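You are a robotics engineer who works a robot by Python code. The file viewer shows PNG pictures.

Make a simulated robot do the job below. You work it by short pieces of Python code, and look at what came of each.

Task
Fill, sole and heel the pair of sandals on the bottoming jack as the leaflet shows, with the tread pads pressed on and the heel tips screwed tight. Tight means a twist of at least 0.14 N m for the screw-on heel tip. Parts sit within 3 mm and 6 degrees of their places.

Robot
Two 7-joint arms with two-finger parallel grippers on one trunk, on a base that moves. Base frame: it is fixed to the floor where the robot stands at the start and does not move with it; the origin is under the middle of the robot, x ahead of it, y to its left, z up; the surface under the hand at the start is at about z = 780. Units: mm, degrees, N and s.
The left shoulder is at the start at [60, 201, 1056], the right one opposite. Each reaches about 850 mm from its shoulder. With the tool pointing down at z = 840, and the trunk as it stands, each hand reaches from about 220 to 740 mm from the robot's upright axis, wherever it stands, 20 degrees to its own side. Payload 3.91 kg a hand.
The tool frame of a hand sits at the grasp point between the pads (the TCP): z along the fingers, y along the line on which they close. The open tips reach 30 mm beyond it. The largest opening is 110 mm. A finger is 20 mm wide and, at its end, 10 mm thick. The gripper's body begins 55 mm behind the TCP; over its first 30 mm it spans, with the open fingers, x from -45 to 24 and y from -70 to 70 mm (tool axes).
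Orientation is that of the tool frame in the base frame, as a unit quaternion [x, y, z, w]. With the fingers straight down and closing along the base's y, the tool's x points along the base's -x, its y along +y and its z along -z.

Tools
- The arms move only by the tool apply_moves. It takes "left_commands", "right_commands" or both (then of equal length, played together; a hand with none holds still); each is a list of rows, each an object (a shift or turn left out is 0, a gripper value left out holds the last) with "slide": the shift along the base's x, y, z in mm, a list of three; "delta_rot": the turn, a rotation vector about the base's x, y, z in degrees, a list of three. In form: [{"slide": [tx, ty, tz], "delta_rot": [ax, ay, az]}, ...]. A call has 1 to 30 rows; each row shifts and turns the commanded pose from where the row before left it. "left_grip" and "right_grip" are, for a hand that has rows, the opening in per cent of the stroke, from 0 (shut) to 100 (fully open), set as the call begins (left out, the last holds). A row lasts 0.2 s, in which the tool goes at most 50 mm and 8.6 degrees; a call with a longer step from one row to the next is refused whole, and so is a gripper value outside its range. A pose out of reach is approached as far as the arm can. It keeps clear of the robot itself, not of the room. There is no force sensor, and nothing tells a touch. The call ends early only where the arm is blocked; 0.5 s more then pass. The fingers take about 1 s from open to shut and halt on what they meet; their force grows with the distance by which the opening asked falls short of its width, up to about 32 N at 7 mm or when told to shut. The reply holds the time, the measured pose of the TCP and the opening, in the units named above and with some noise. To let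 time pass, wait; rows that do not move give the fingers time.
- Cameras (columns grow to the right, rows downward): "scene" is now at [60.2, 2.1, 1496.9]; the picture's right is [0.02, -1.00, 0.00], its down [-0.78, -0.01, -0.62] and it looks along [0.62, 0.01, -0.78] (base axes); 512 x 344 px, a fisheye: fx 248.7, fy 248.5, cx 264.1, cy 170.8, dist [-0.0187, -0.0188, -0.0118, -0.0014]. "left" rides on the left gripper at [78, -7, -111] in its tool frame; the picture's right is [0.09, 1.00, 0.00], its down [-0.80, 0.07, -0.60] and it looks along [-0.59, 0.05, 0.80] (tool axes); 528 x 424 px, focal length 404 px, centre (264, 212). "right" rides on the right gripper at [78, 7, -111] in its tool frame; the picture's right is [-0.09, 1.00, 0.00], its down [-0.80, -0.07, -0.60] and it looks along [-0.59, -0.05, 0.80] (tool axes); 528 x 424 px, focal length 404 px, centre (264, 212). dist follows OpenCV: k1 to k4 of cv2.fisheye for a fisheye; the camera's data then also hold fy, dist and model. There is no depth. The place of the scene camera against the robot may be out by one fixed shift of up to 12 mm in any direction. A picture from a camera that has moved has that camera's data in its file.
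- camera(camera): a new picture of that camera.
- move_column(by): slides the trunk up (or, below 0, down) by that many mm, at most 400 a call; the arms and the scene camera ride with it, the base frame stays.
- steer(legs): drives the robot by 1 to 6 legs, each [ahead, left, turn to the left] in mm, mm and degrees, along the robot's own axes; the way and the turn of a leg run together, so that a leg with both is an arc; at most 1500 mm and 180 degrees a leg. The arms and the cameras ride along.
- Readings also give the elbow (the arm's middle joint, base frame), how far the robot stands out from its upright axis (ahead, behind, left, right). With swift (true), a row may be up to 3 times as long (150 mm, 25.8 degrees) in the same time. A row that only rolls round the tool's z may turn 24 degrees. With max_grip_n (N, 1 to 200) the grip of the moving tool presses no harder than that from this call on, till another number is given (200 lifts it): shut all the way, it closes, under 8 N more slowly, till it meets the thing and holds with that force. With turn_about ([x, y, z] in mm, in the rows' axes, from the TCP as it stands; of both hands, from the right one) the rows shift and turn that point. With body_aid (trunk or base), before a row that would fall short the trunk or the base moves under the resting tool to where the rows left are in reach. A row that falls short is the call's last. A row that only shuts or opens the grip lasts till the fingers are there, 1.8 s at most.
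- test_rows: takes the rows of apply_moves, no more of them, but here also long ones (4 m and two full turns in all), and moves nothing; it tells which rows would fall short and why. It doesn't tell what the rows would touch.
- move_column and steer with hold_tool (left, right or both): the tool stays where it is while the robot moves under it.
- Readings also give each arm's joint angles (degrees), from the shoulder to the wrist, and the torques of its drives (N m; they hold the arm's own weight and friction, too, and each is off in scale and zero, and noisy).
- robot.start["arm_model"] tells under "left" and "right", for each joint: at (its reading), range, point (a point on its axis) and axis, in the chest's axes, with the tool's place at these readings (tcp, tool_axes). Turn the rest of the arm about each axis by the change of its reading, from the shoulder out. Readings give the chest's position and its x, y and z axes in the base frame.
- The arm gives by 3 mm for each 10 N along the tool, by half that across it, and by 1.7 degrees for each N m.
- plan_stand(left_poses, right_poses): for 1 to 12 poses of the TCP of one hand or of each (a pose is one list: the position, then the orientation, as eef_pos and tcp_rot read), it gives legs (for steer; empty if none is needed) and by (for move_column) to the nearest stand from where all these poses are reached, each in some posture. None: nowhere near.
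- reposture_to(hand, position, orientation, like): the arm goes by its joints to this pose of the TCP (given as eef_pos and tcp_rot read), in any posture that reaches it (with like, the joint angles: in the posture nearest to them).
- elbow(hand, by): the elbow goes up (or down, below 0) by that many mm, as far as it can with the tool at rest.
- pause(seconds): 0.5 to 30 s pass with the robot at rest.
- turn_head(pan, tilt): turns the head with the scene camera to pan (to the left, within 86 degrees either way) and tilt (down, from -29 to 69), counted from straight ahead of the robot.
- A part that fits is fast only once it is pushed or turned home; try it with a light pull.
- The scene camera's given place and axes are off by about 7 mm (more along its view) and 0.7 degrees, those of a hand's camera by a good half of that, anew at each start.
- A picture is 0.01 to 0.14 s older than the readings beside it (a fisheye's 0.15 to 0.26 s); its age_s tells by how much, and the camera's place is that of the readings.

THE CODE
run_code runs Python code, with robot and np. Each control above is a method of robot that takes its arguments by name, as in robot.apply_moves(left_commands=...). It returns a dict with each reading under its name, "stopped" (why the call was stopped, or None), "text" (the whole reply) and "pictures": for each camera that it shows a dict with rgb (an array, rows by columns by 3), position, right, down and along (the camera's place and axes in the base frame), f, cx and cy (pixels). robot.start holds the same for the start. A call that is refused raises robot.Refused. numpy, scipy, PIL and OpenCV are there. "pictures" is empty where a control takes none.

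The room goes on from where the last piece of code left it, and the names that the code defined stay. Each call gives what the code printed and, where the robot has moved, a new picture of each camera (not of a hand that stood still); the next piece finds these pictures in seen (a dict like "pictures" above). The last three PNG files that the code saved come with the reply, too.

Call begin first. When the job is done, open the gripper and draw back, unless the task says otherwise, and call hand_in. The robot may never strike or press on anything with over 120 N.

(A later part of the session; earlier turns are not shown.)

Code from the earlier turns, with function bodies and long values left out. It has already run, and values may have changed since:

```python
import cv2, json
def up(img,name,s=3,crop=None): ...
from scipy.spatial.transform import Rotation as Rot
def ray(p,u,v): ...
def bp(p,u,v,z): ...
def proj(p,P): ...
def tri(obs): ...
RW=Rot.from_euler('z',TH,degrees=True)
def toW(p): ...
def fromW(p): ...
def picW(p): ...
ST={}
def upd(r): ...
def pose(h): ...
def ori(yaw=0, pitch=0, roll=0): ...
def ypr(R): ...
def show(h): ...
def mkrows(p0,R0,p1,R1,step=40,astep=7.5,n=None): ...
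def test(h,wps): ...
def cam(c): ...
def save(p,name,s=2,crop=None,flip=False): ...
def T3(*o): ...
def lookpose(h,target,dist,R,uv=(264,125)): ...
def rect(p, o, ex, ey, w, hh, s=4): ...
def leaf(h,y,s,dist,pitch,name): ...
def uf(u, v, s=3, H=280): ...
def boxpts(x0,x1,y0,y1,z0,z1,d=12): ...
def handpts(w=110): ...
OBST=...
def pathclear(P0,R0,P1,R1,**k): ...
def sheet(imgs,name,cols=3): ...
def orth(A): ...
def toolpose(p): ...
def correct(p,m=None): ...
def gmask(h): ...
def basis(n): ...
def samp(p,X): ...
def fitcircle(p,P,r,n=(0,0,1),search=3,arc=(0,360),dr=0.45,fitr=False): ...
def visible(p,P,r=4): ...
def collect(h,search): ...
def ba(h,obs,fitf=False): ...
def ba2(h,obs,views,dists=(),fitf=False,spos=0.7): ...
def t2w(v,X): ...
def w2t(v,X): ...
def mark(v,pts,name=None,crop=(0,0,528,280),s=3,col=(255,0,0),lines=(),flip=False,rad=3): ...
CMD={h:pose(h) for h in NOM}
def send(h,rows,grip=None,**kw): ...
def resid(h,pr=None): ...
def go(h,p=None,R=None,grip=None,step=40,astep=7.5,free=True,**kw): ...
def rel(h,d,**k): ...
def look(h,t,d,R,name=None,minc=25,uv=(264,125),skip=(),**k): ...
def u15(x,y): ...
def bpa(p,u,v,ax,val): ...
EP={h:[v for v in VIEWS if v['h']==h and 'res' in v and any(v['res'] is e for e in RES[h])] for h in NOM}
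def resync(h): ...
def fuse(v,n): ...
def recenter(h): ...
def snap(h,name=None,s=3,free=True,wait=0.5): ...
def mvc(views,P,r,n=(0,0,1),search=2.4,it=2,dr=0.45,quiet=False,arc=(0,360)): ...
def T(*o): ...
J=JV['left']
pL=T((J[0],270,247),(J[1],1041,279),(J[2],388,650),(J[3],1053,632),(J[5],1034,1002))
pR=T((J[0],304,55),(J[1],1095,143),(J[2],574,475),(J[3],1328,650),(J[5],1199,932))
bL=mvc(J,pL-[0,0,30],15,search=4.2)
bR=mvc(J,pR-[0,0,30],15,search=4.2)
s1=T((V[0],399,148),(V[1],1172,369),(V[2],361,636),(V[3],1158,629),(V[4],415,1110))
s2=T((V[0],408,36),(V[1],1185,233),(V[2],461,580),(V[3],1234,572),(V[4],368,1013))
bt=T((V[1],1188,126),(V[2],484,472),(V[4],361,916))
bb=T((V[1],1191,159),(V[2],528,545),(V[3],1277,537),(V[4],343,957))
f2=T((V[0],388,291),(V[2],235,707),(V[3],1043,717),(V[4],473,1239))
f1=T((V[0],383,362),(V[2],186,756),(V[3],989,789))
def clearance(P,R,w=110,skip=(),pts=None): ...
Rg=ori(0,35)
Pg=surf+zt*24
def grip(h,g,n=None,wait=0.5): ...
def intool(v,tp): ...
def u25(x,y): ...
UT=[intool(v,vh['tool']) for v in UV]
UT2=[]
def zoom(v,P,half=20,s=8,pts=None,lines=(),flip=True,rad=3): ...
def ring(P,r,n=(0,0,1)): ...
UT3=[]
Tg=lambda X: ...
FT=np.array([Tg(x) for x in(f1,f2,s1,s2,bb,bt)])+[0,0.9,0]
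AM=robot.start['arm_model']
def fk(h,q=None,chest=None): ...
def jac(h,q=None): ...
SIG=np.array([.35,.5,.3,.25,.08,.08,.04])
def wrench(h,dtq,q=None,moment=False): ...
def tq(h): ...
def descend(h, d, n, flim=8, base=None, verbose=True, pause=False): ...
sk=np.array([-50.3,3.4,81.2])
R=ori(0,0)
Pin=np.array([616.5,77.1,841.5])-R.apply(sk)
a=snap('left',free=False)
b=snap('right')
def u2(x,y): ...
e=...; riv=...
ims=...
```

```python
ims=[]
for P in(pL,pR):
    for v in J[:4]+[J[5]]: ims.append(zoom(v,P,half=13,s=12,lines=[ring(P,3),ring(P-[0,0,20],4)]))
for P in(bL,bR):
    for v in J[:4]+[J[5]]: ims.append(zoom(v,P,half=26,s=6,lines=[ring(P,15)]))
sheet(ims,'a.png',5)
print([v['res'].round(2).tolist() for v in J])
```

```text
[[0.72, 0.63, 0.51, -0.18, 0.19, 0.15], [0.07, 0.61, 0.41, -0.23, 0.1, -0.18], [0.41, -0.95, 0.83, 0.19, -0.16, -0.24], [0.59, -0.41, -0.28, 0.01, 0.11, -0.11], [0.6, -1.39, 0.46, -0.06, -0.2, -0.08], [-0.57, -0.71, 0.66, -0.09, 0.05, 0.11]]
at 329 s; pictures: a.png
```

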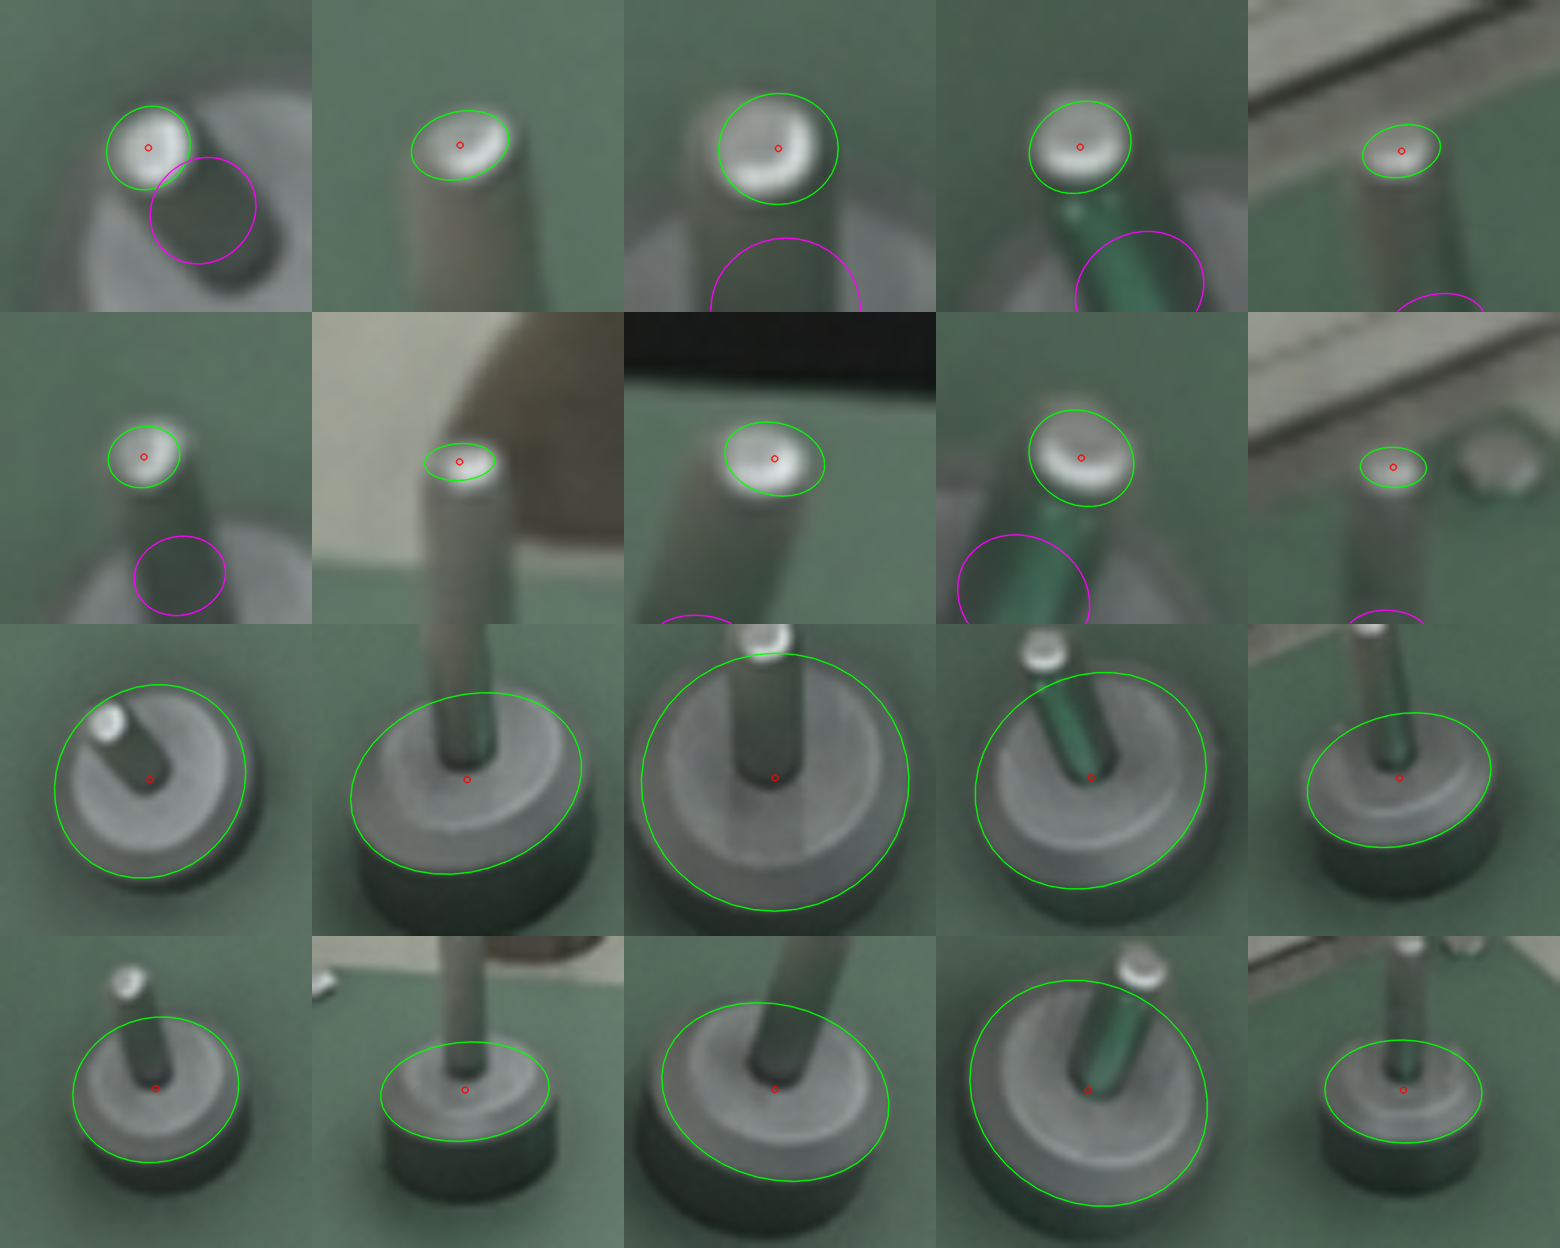

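```python
for nm,P in(('L',bL),('R',bR)):
    c=mvc(J,P+[0,0,4],11,search=1.8,dr=0.6)
    for v in J[:4]+[J[5]]+([a] if nm=='R' else []):
        q,r_,s_=fitcircle(v,c,11,search=3,dr=.6,fitr=True); print(nm,v['i'],q,round(r_,2),round(s_,1))
    globals()['c'+nm]=c
print(ST['robot x, y, heading'],ST['chest position'],ST['chest axes'])
def unz(v,P,half,s,x,y,flip=True):
    u=proj(v,P)[0]; x0=int(np.clip(round(u[0])-half,0,528-2*half)); y0=int(np.clip(round(u[1])-half,0,424-2*half)); N=2*half*s
    x%=N; y%=N
    if flip: x=N-1-x; y=N-1-y
    return x0+(x+.5)/s-.5,y0+(y+.5)/s-.5
print('pin top in left now',bp(a,*unz(a,pR,20,8,160,455),841.8))
print('pin top in J3',bp(J[3],*unz(J[3],pR,13,12,1085,445),841.8))
print('pins in right now',bpa(b,*unz(b,pL,20,8,818,150),1,77),bpa(b,*unz(b,pR,20,8,1479,155),1,-52.5))
```

```text
[615.29  77.33 811.31] [0.9, 1.1, 1.0, 0.4, 0.6]
L 78 [615.53  76.97 811.31] 11.99 7.7
L 79 [614.17  77.93 811.31] 11.02 5.2
L 80 [616.47  77.45 811.31] 11.9 6.7
L 81 [615.31  76.88 811.31] 11.03 5.3
L 83 [616.36  77.15 811.31] 11.4 4.0
[616.18 -50.43 811.57] [0.3, 1.1, 0.6, 0.7, 0.8]
R 78 [616.08 -51.93 811.57] 12.02 6.1
R 79 [615.31 -50.18 811.57] 11.8 5.0
R 80 [616.24 -49.62 811.57] 11.09 5.3
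R 81 [616.45 -51.28 811.57] 11.26 5.8
R 83 [617.35 -51.8  811.57] 12.09 4.0
R 110 [616.19 -51.02 811.57] 11.05 5.6
[159.2, -125.6, 20.8] [159.4, -124.7, 1056.1] [[0.9336, 0.3583, -0.0024], [-0.3583, 0.9336, 0.0007], [0.0025, 0.0002, 1.0]]
pin top in left now [618.46 -53.06 841.8 ]
pin top in J3 [617.56 -52.74 841.8 ]
pins in right now [619.5   77.   841.42] [620.37 -52.5  841.21]
at 329 s; pictures: none, as the robot has not moved
```

```python
rel('left',[2,-1.8,1],free=False); rel('left',[0,0,-2],free=False)
t0=tq('left'); ok=descend('left',[0,0,-2],7,flim=9,base=t0)
a=snap('left',free=False); b=snap('right'); print(ok,a['res'])
mark(b,[t2w(a,sk),t2w(a,riv)],'a.png',flip=True)
```

```text
[568.2  71.9 923.7] res [0.15 0.64 0.7 ] F [ 0.   0.2 -1.1]
[568.2  71.9 921.7] res [0.22 1.68 0.  ] F [-0.1 -0.1 -0. ]
[568.2  71.9 919.7] res [0.05 2.07 0.7 ] F [-0.8  1.3  3.2]
[568.2  71.9 917.7] res [-0.08  1.16  0.5 ] F [-1.   1.7  0.7]
[568.2  71.9 915.7] res [0.14 2.03 0.5 ] F [ 0.1  1.3 -1.5]
[568.2  71.9 913.7] res [-0.56  0.48  0.4 ] F [-0.3  1.5 -1.5]
[568.2  71.9 911.7] res [ 0.76  1.69 -0.1 ] F [-0.8  2.6  0.1]
True [0.81 0.99 0.26 0.4  0.09 0.01]
at 335 s; pictures: scene, left, a.png
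```

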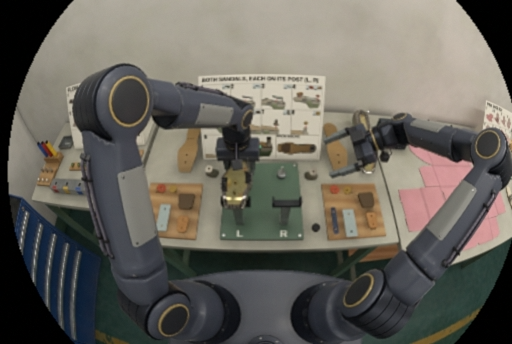

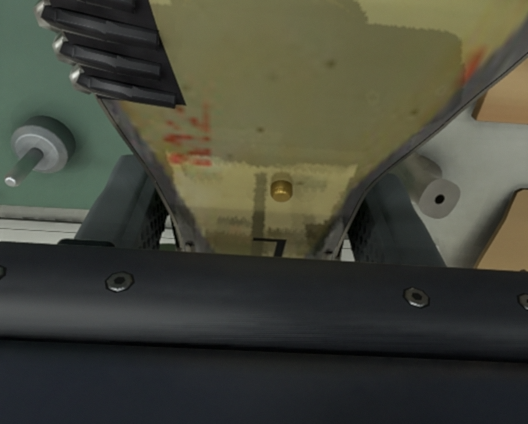

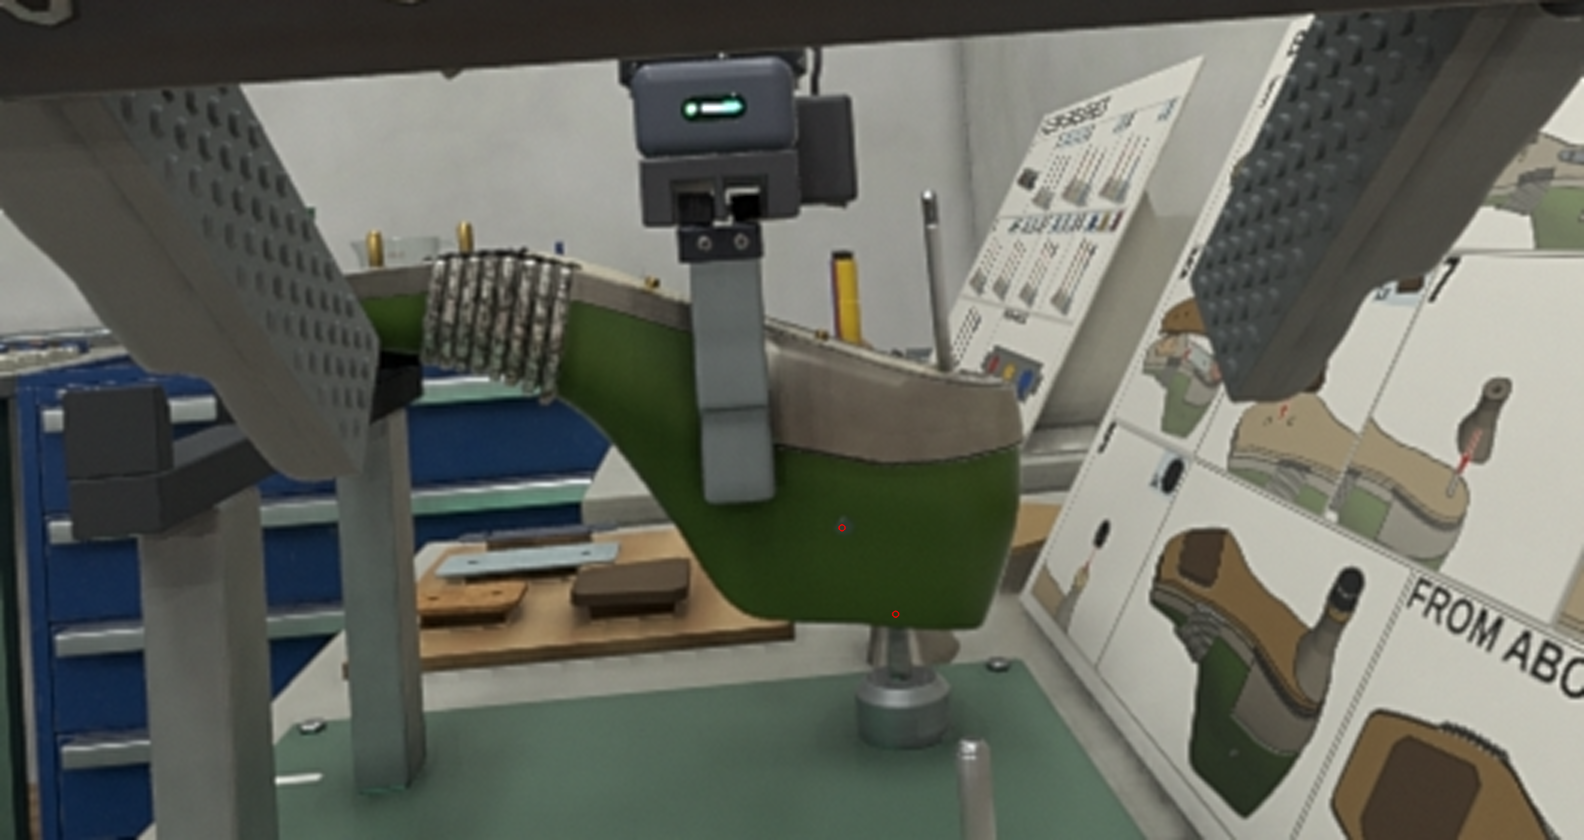

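```python
ok=descend('left',[0,0,-2],12,flim=9,base=t0)
a=snap('left',free=False); b=snap('right'); print(ok,a['res'])
mark(b,[t2w(a,sk),t2w(a,riv)],'a.png',flip=True)
```

```text
[568.2  71.9 909.7] res [-0.03  2.42  0.6 ] F [-0.9  2.7  0.8]
[568.2  71.9 907.7] res [0.51 1.04 1.1 ] F [-0.5  2.6  0. ]
[568.2  71.9 905.7] res [0.92 2.38 0.2 ] F [-0.4  2.3 -0.4]
[568.2  71.9 903.7] res [0.42 1.93 0.7 ] F [-0.1  2.3  0.4]
[568.2  71.9 901.7] res [0.13 1.72 1.4 ] F [0.3 2.8 0.7]
[568.2  71.9 899.7] res [-0.47  1.84  1.4 ] F [-0.3  3.   1.8]
[568.2  71.9 897.7] res [0.3  1.33 2.3 ] F [-0.3  3.3  6.9]
[568.2  71.9 895.7] res [-0.23  2.18  3.1 ] F [1.1 3.3 6.8]
[568.2  71.9 893.7] res [-0.23  2.18  5.1 ] F [ 0.8  4.2 14.9]
False [0.54 2.47 4.65 0.22 0.31 0.13]
at 340 s; pictures: scene, left, a.png
```

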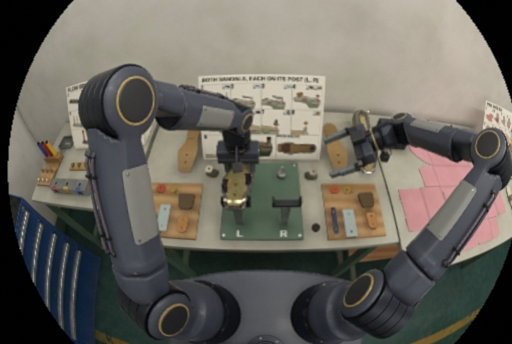

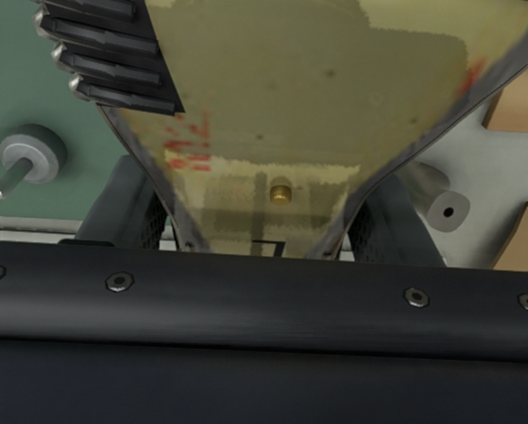

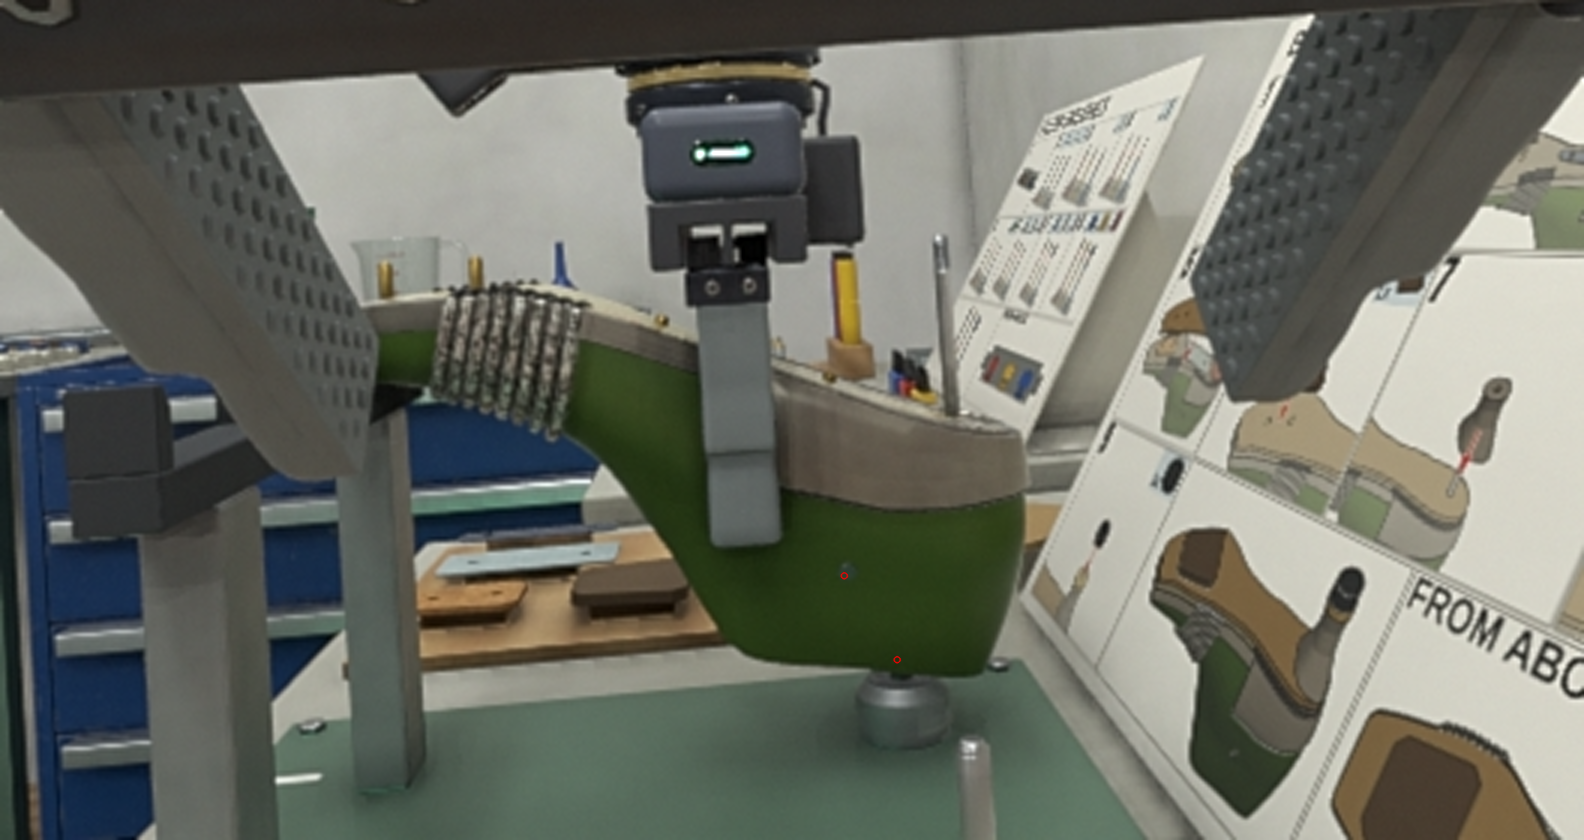

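```python
rel('left',[0,0,3],free=False)
OBST['lastL']=(395,668,40,115,800,962); OBST['handL']=(460,620,0,150,940,1200)
b=look('right',(446,77,930),300,ori(68,48),minc=20)
mark(b,[],'a.png',s=5,crop=(130,40,420,230),flip=True); show('right')
```

```text
Traceback (most recent call last):
  File "code47", line 4, in <module>
    b=look('right',(446,77,930),300,ori(68,48),minc=20)
  File "code23", line 62, in look
    if c[0]<minc: raise RuntimeError('clearance %s at %s'%(c,P))
                  ^^^^^^^^^^^^^^^^^^^^^^^^^^^^^^^^^^^^^^^^^^^^^^
RuntimeError: clearance (9.3, 'cradleR') at [ 385.2   -59.06 1005.01]
at 341 s; pictures: scene
```

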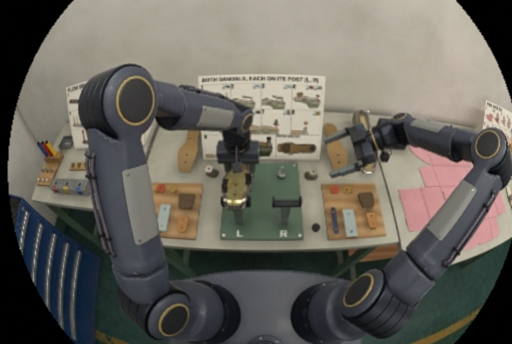

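```python
OBST['cradleL']=(435,457,37,116,770,943); OBST['cradleR']=(435,457,-92,-13,770,943)
R=ori(72,48); P=lookpose('right',(446,77,930),310,R)
print(P,pathclear(*CMD['right'],[480,-200,1030],R),pathclear([480,-200,1030],R,P,R)); t=test('right',[([480,-200,1030],R),(P,R)])
if 'every' in t['text']:
    go('right',[480,-200,1030],R); b=look('right',(446,77,930),310,R,minc=20)
    mark(b,[],'a.png',s=5,crop=(130,40,420,230),flip=True); show('right')
```

```text
[ 391.53  -71.9  1008.07] (76.8, 'lastRtoe') (37.6, 'cradleR')
every row is in reach
right pos [ 392.37  -71.14 1007.2 ] ypr [71.99 48.09  0.26] w 110.0 q [27.3, -1.0, 32.3, 143.9, 54.1, 31.5, -115.4]
at 344 s; pictures: scene, right, a.png
```

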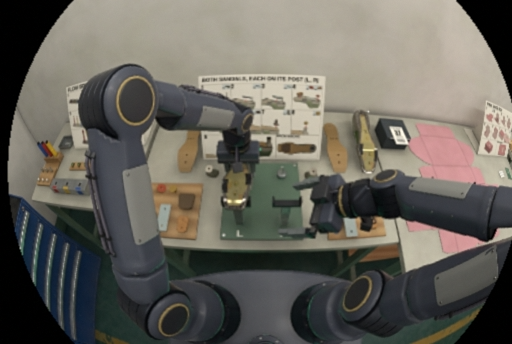

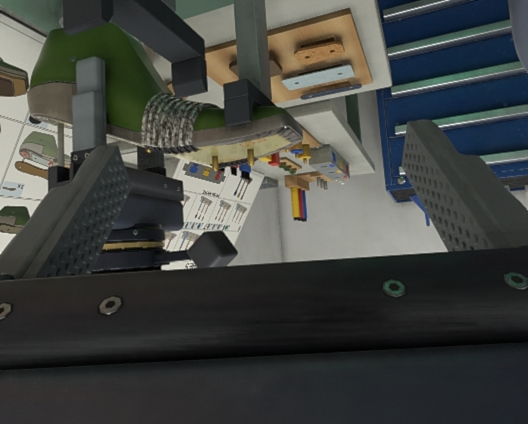

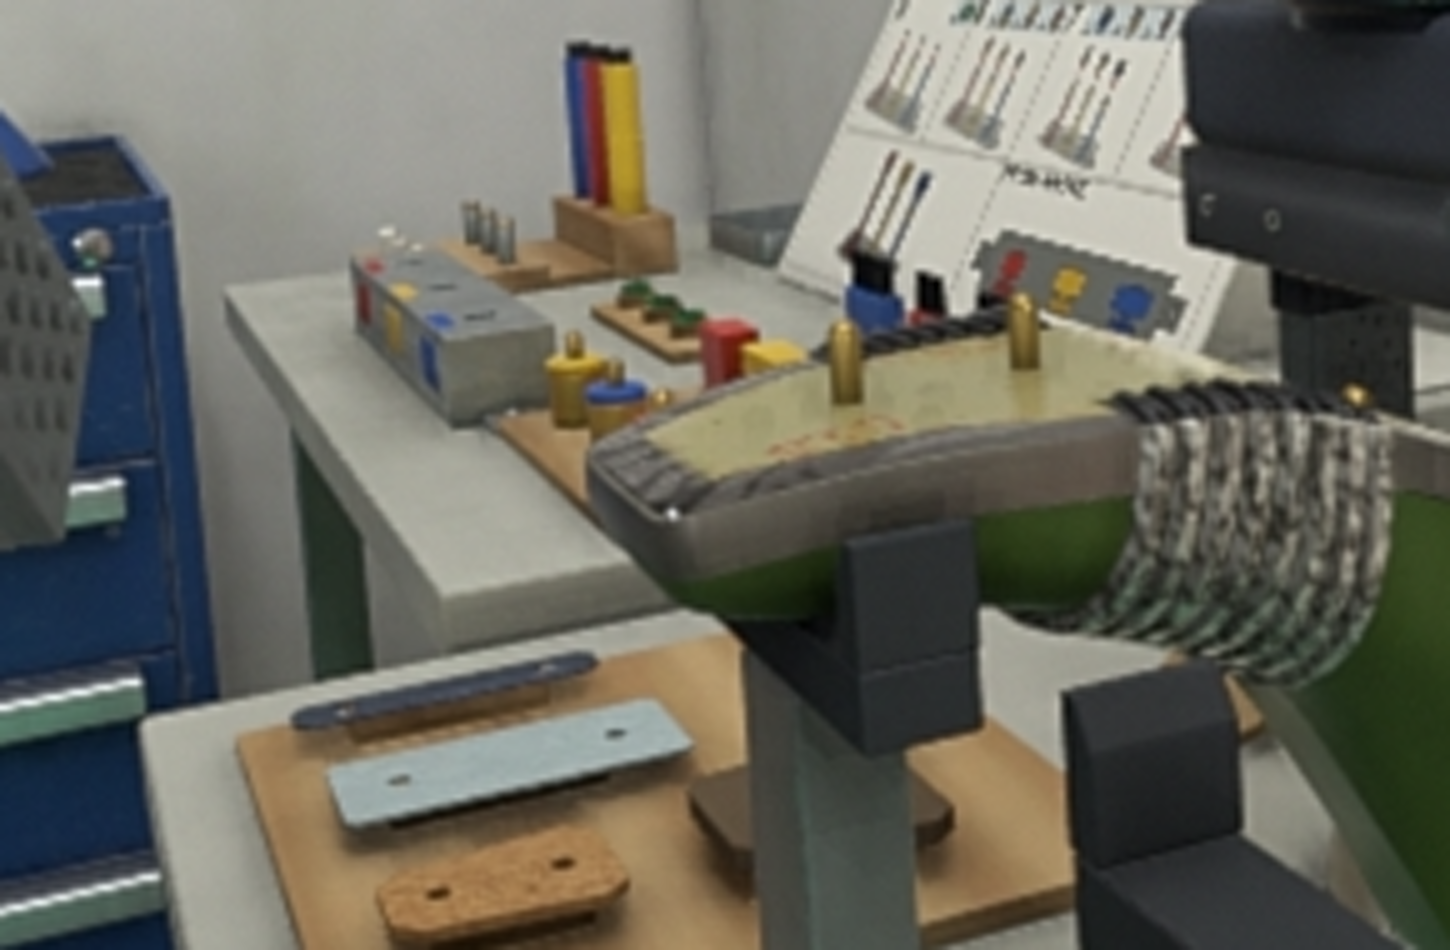

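```python
b0=b
print(grip('left',55)); b1=snap('right'); print(grip('left',70)); b2=snap('right'); a=snap('left',free=False)
sheet([mark(v,[],s=2.5,crop=(20,0,340,200),flip=True) for v in(b0,b1,b2)],'a.png',2)
```

```text
60.4
77.3
at 348 s; pictures: scene, left, a.png
```

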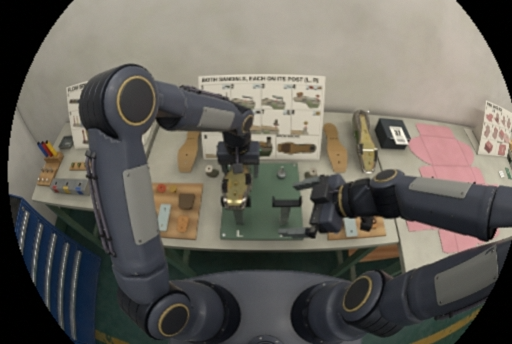

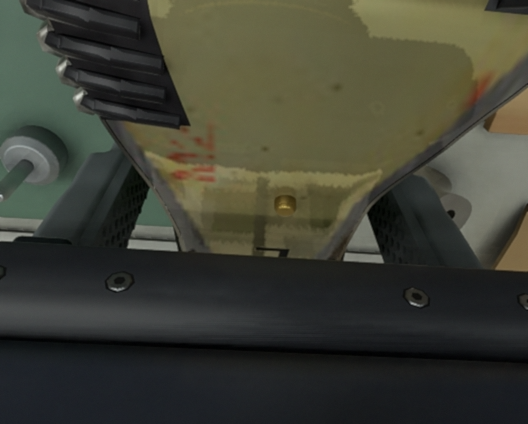

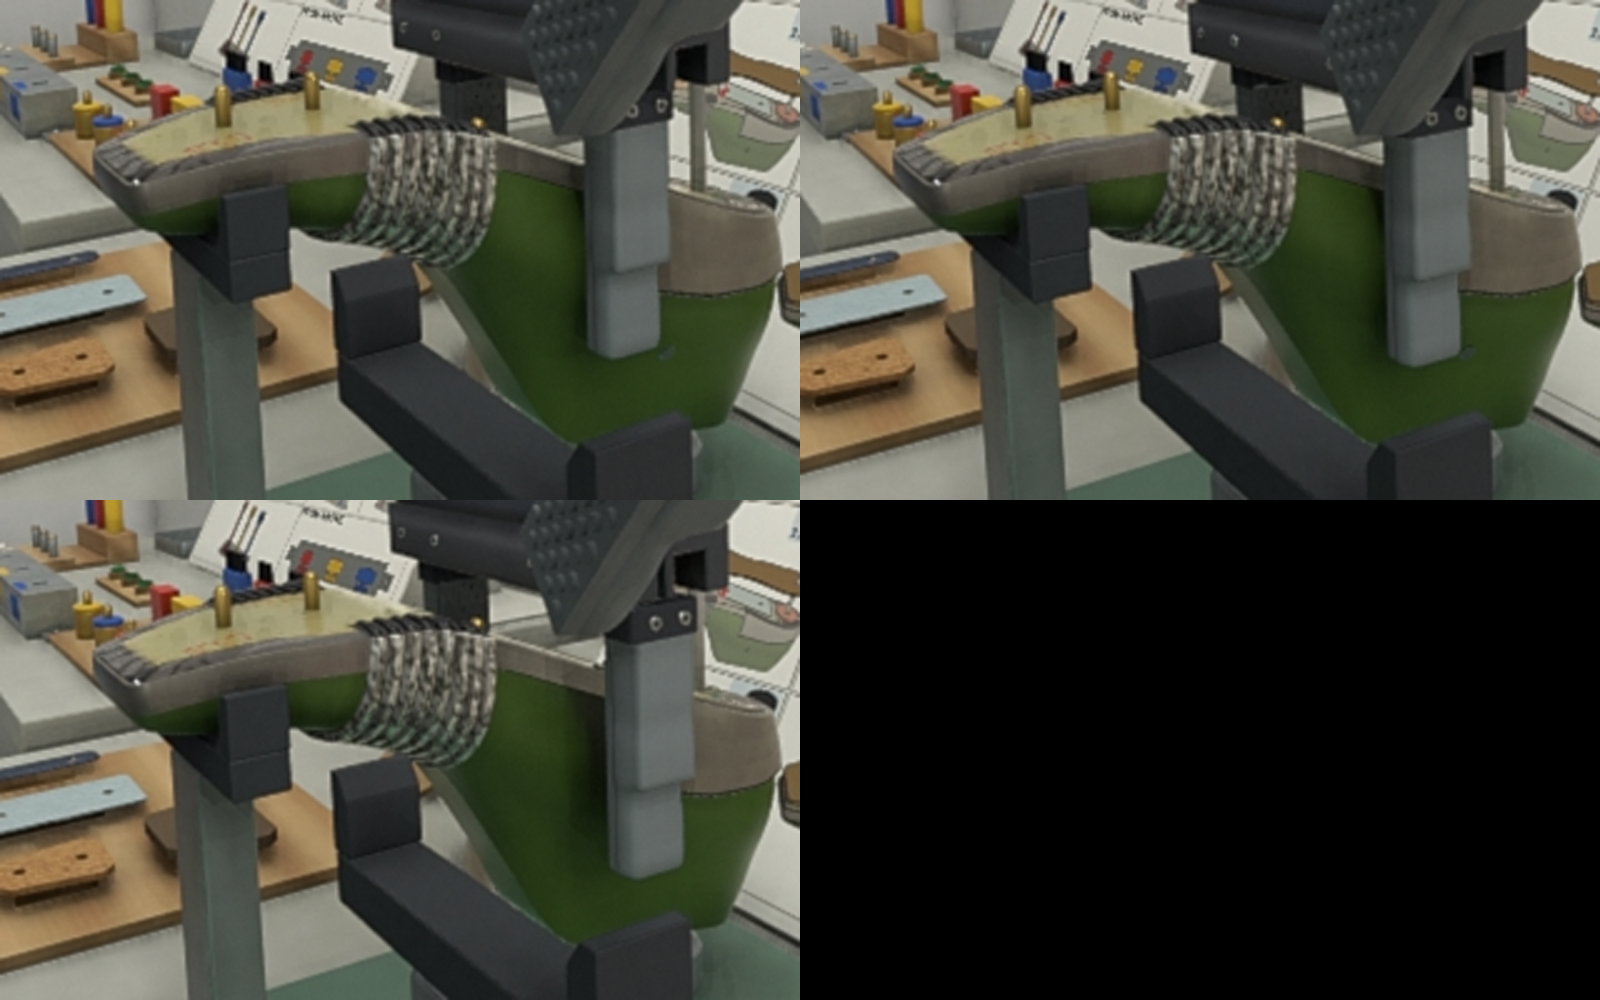

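```python
rel('left',[0,0,110],step=15); go('left',[540,230,1060],grip=100)
del OBST['handL']; OBST['lastL']=(395,668,36,118,800,962); OBST['boltL']=(632,648,69,85,880,962)
go('right',[480,-200,1030],ori(72,48)); go('right',[575,-220,960],ori(90,55))
OBST['table']=(367,1000,-1500,1500,0,782); OBST['boardR']=(388,584,-400,-192,0,807); OBST['boardL']=(388,584,215,425,0,807); OBST['jack']=(385,680,-118,142,0,795)
R=ori(90,58); P=np.array([545,-120,868.]); print(pathclear(*CMD['right'],P,R,w=110)); t=test('right',[(P,R)])
```

```text
(17.8, 'cradleR')
every row is in reach
at 355 s; pictures: scene, right, left
```

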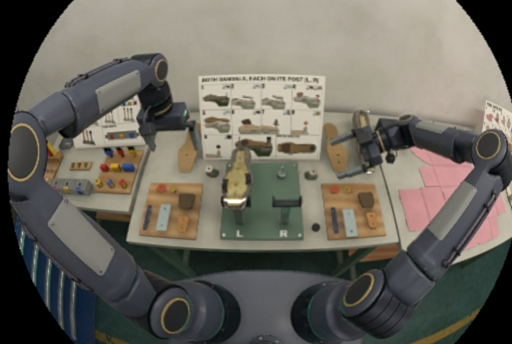

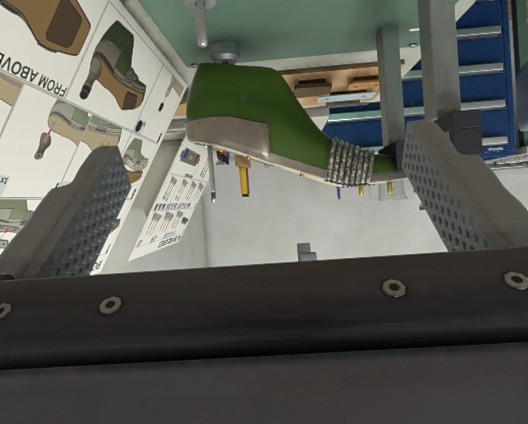

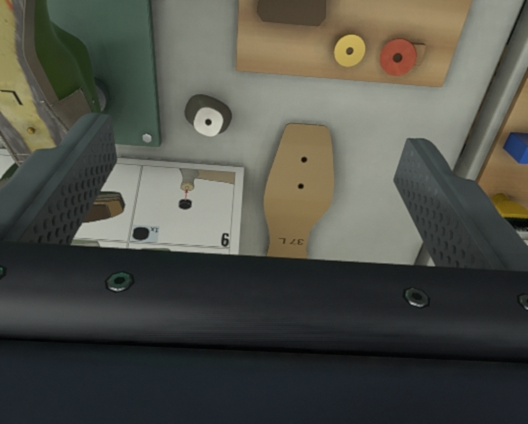

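```python
P=np.array([552,-150,880.]); print(pathclear(*CMD['right'],P,R,w=110))
go('right',P,R,step=20); b=snap('right'); print(b['position'])
sheet([zoom(b,[618.5,77,815],half=50,s=8,pts=[[618.5,77,z] for z in(800,805,810,815,820)]),zoom(b,[618.5,-52.5,815],half=50,s=8,pts=[[619,-52.5,z] for z in(800,805,810,815,820,841.5)])],'a.png',2)
mark(b,[],'b.png',flip=True)
```

```text
(27.2, 'lastRtoe')
[ 545.59 -286.53  873.63]
at 357 s; pictures: scene, right, a.png, b.png
```

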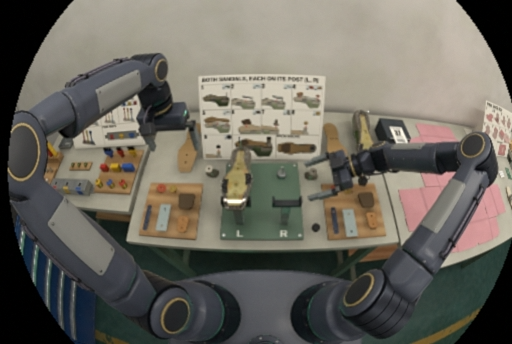

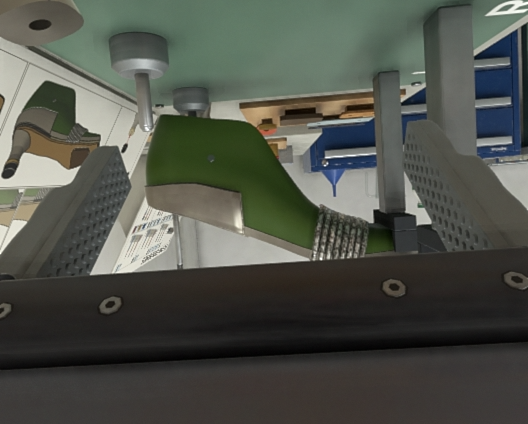

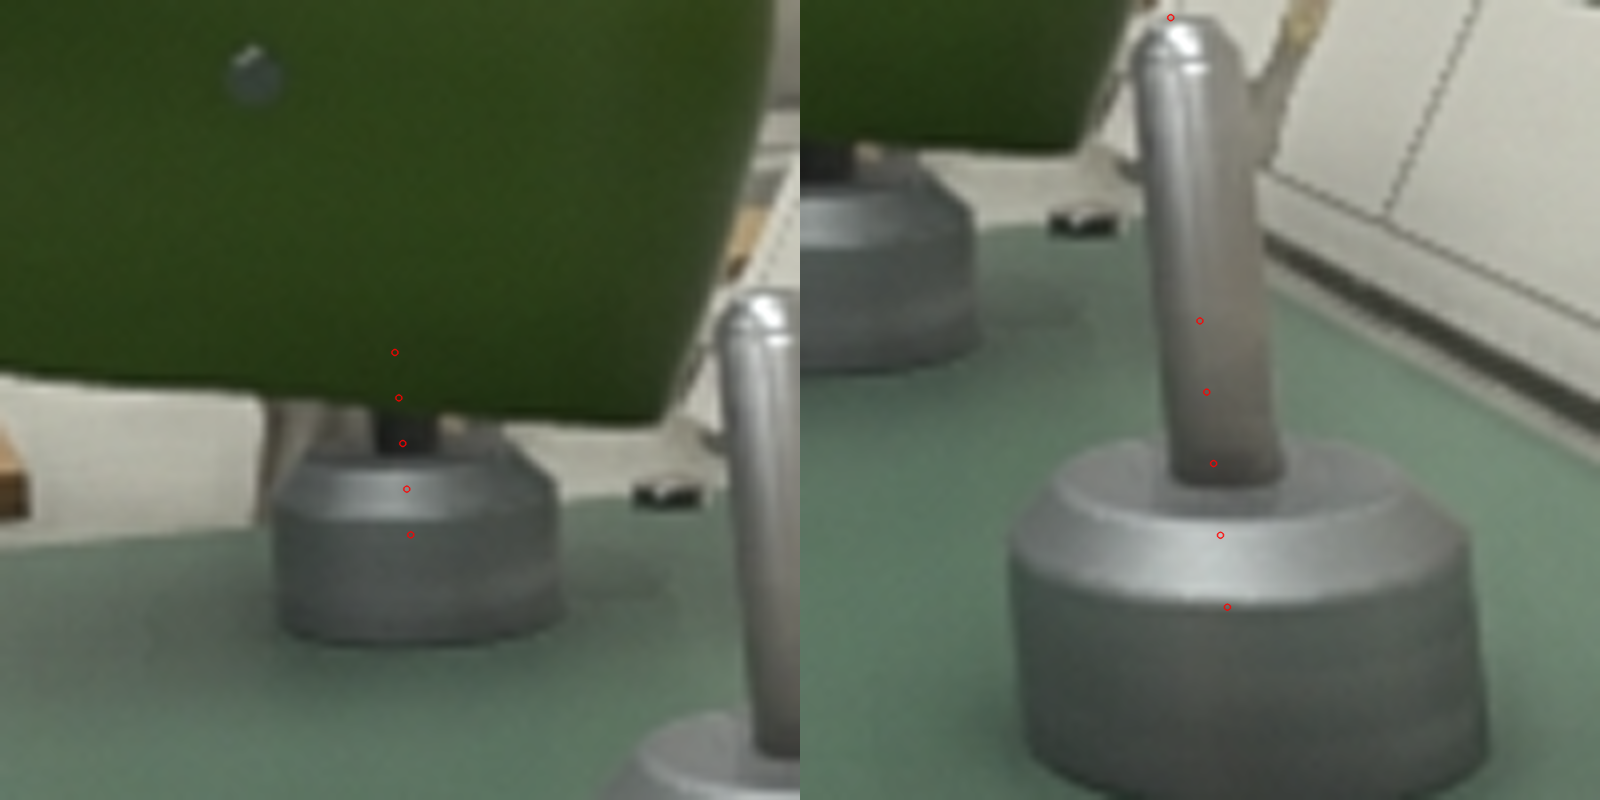

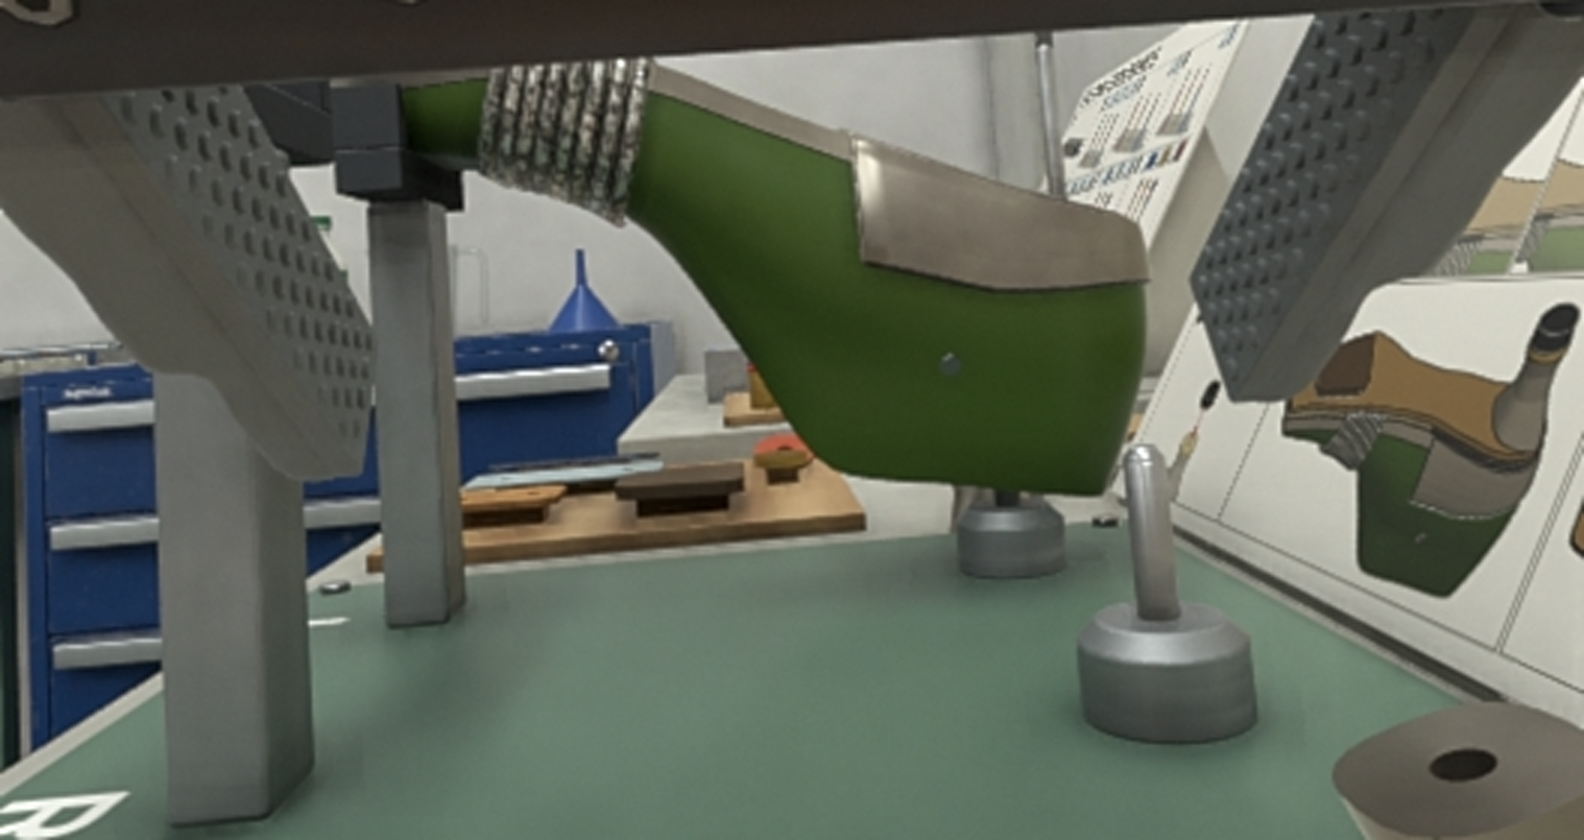

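```python
def grid(v,o,ex,ey,w,hh,s,step,lab=(0,0,1,1)):
    a=rect(v,o,ex,ey,w,hh,s).copy()
    for x in range(0,w,step): cv2.line(a,(int(x*s),0),(int(x*s),a.shape[0]),(255,0,0),1); cv2.putText(a,'%g'%(lab[0]+lab[2]*x),(int(x*s)+2,12),0,.4,(255,255,0))
    for y in range(0,hh,step): cv2.line(a,(0,int(y*s)),(a.shape[1],int(y*s)),(255,0,0),1); cv2.putText(a,'%g'%(lab[1]+lab[3]*y),(0,int(y*s)-2),0,.4,(255,255,0))
    return a
go('right',[570,-200,960],ori(90,55),step=20)
R=ori(90,62); go('right',[500,-170,965],R); b=snap('right'); print(b['position'])
sheet([grid(b,[390,77,990],[1,0,0],[0,0,-1],290,190,5,20,(390,990,1,-1))],'a.png',1)
mark(b,[],'b.png',flip=True)
```

```text
[ 493.47 -305.52  949.89]
at 360 s; pictures: scene, right, a.png, b.png
```

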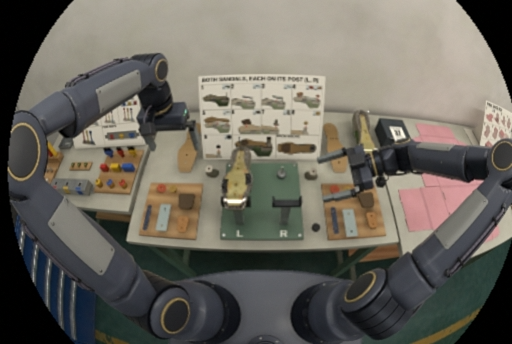

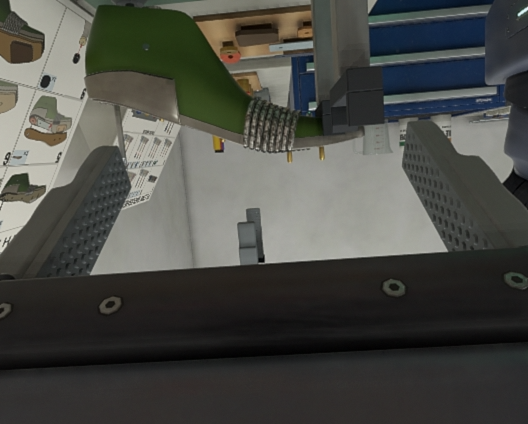

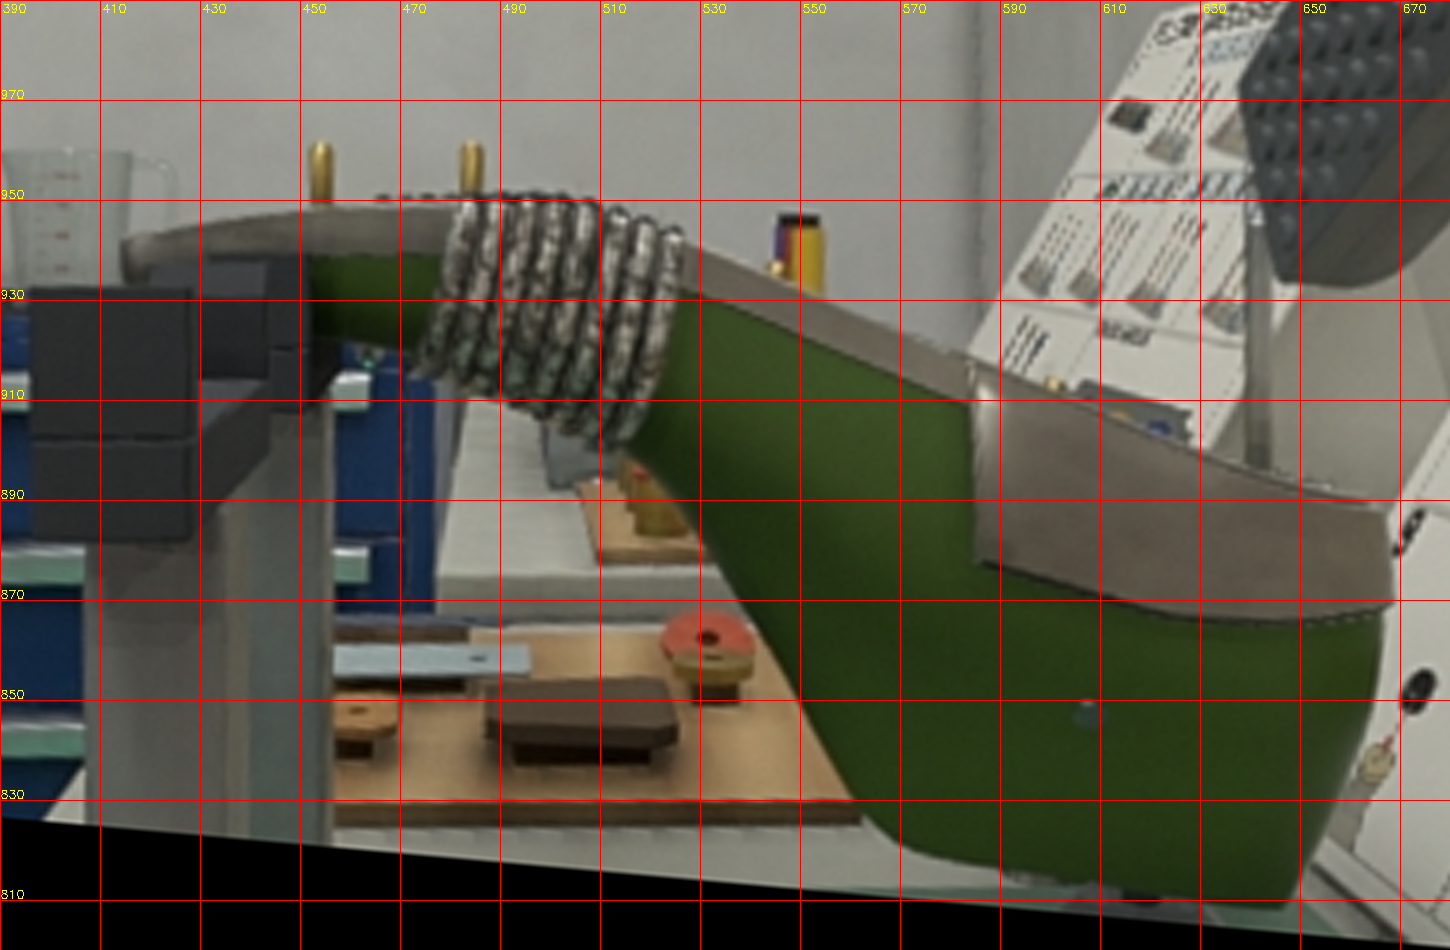

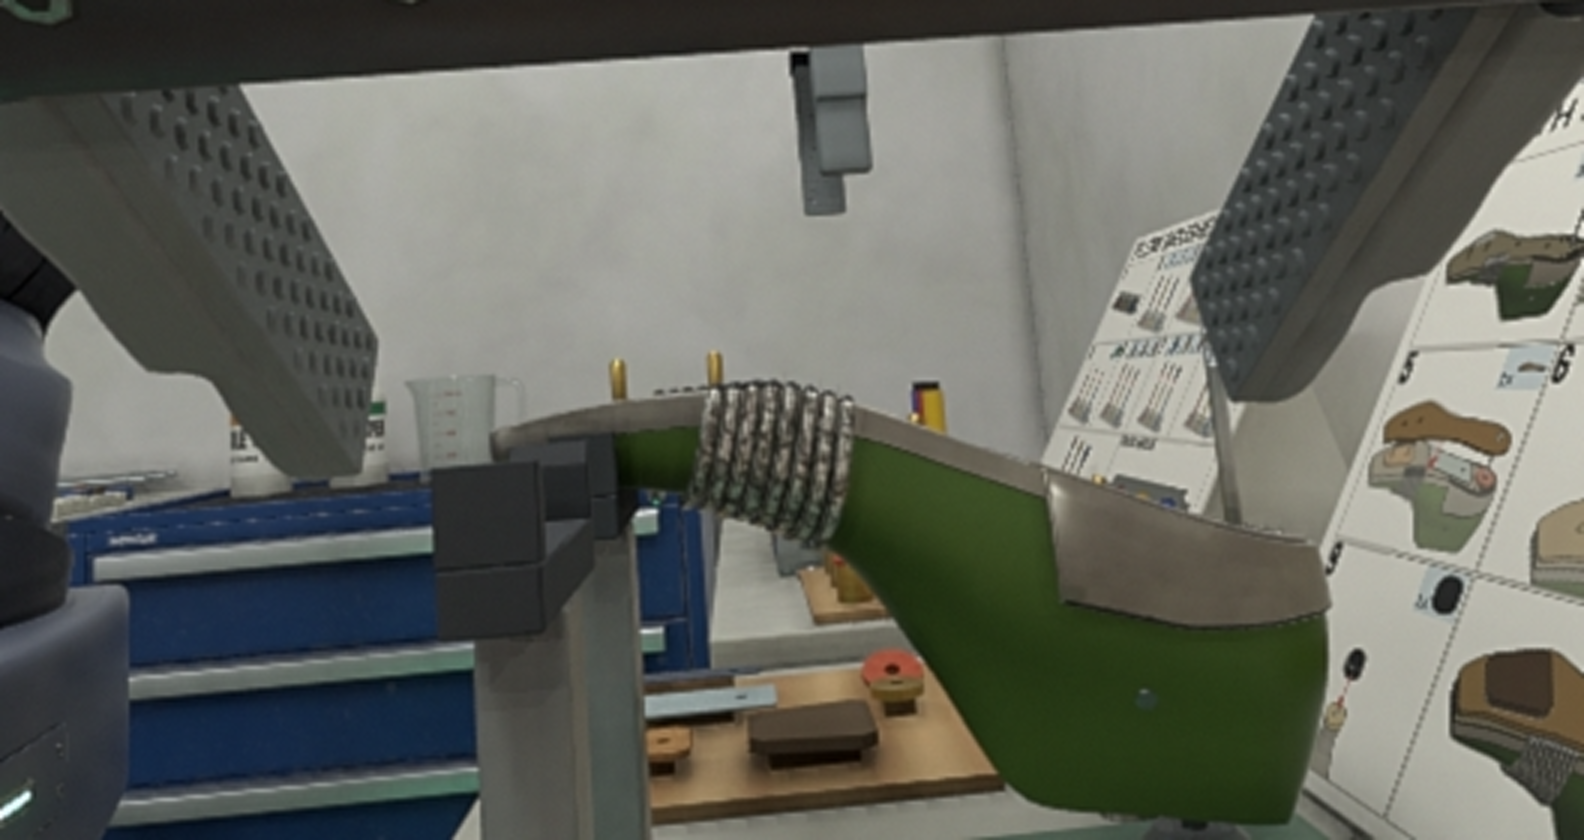

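```python
h='right'
go(h,[520,-230,1020],ori(60,30)); go(h,[600,-330,1040],ori(0,10)); recenter(h)
RV=[]
for t,d,R in[((700,-374,840),280,ori(0,0)),((800,-374,860),300,ori(0,15)),((760,-374,835),320,ori(-55,25)),((760,-374,850),330,ori(30,15))]:
    RV.append(look(h,t,d,R,minc=18))
go(h,[640,-374,1020],ori(0,20)); print(recenter(h))
mir=lambda P: np.array([P[0],24.6-P[1],P[2]])
sheet([mark(v,[mir(p) for p in(f1,f2,s1,s2,bb,bt)],s=1.5,flip=True) for v in RV],'a.png',2)
```

```text
[-0.16  0.06  0.17 -0.03 -0.01  0.02]
at 374 s; pictures: scene, right, a.png
```

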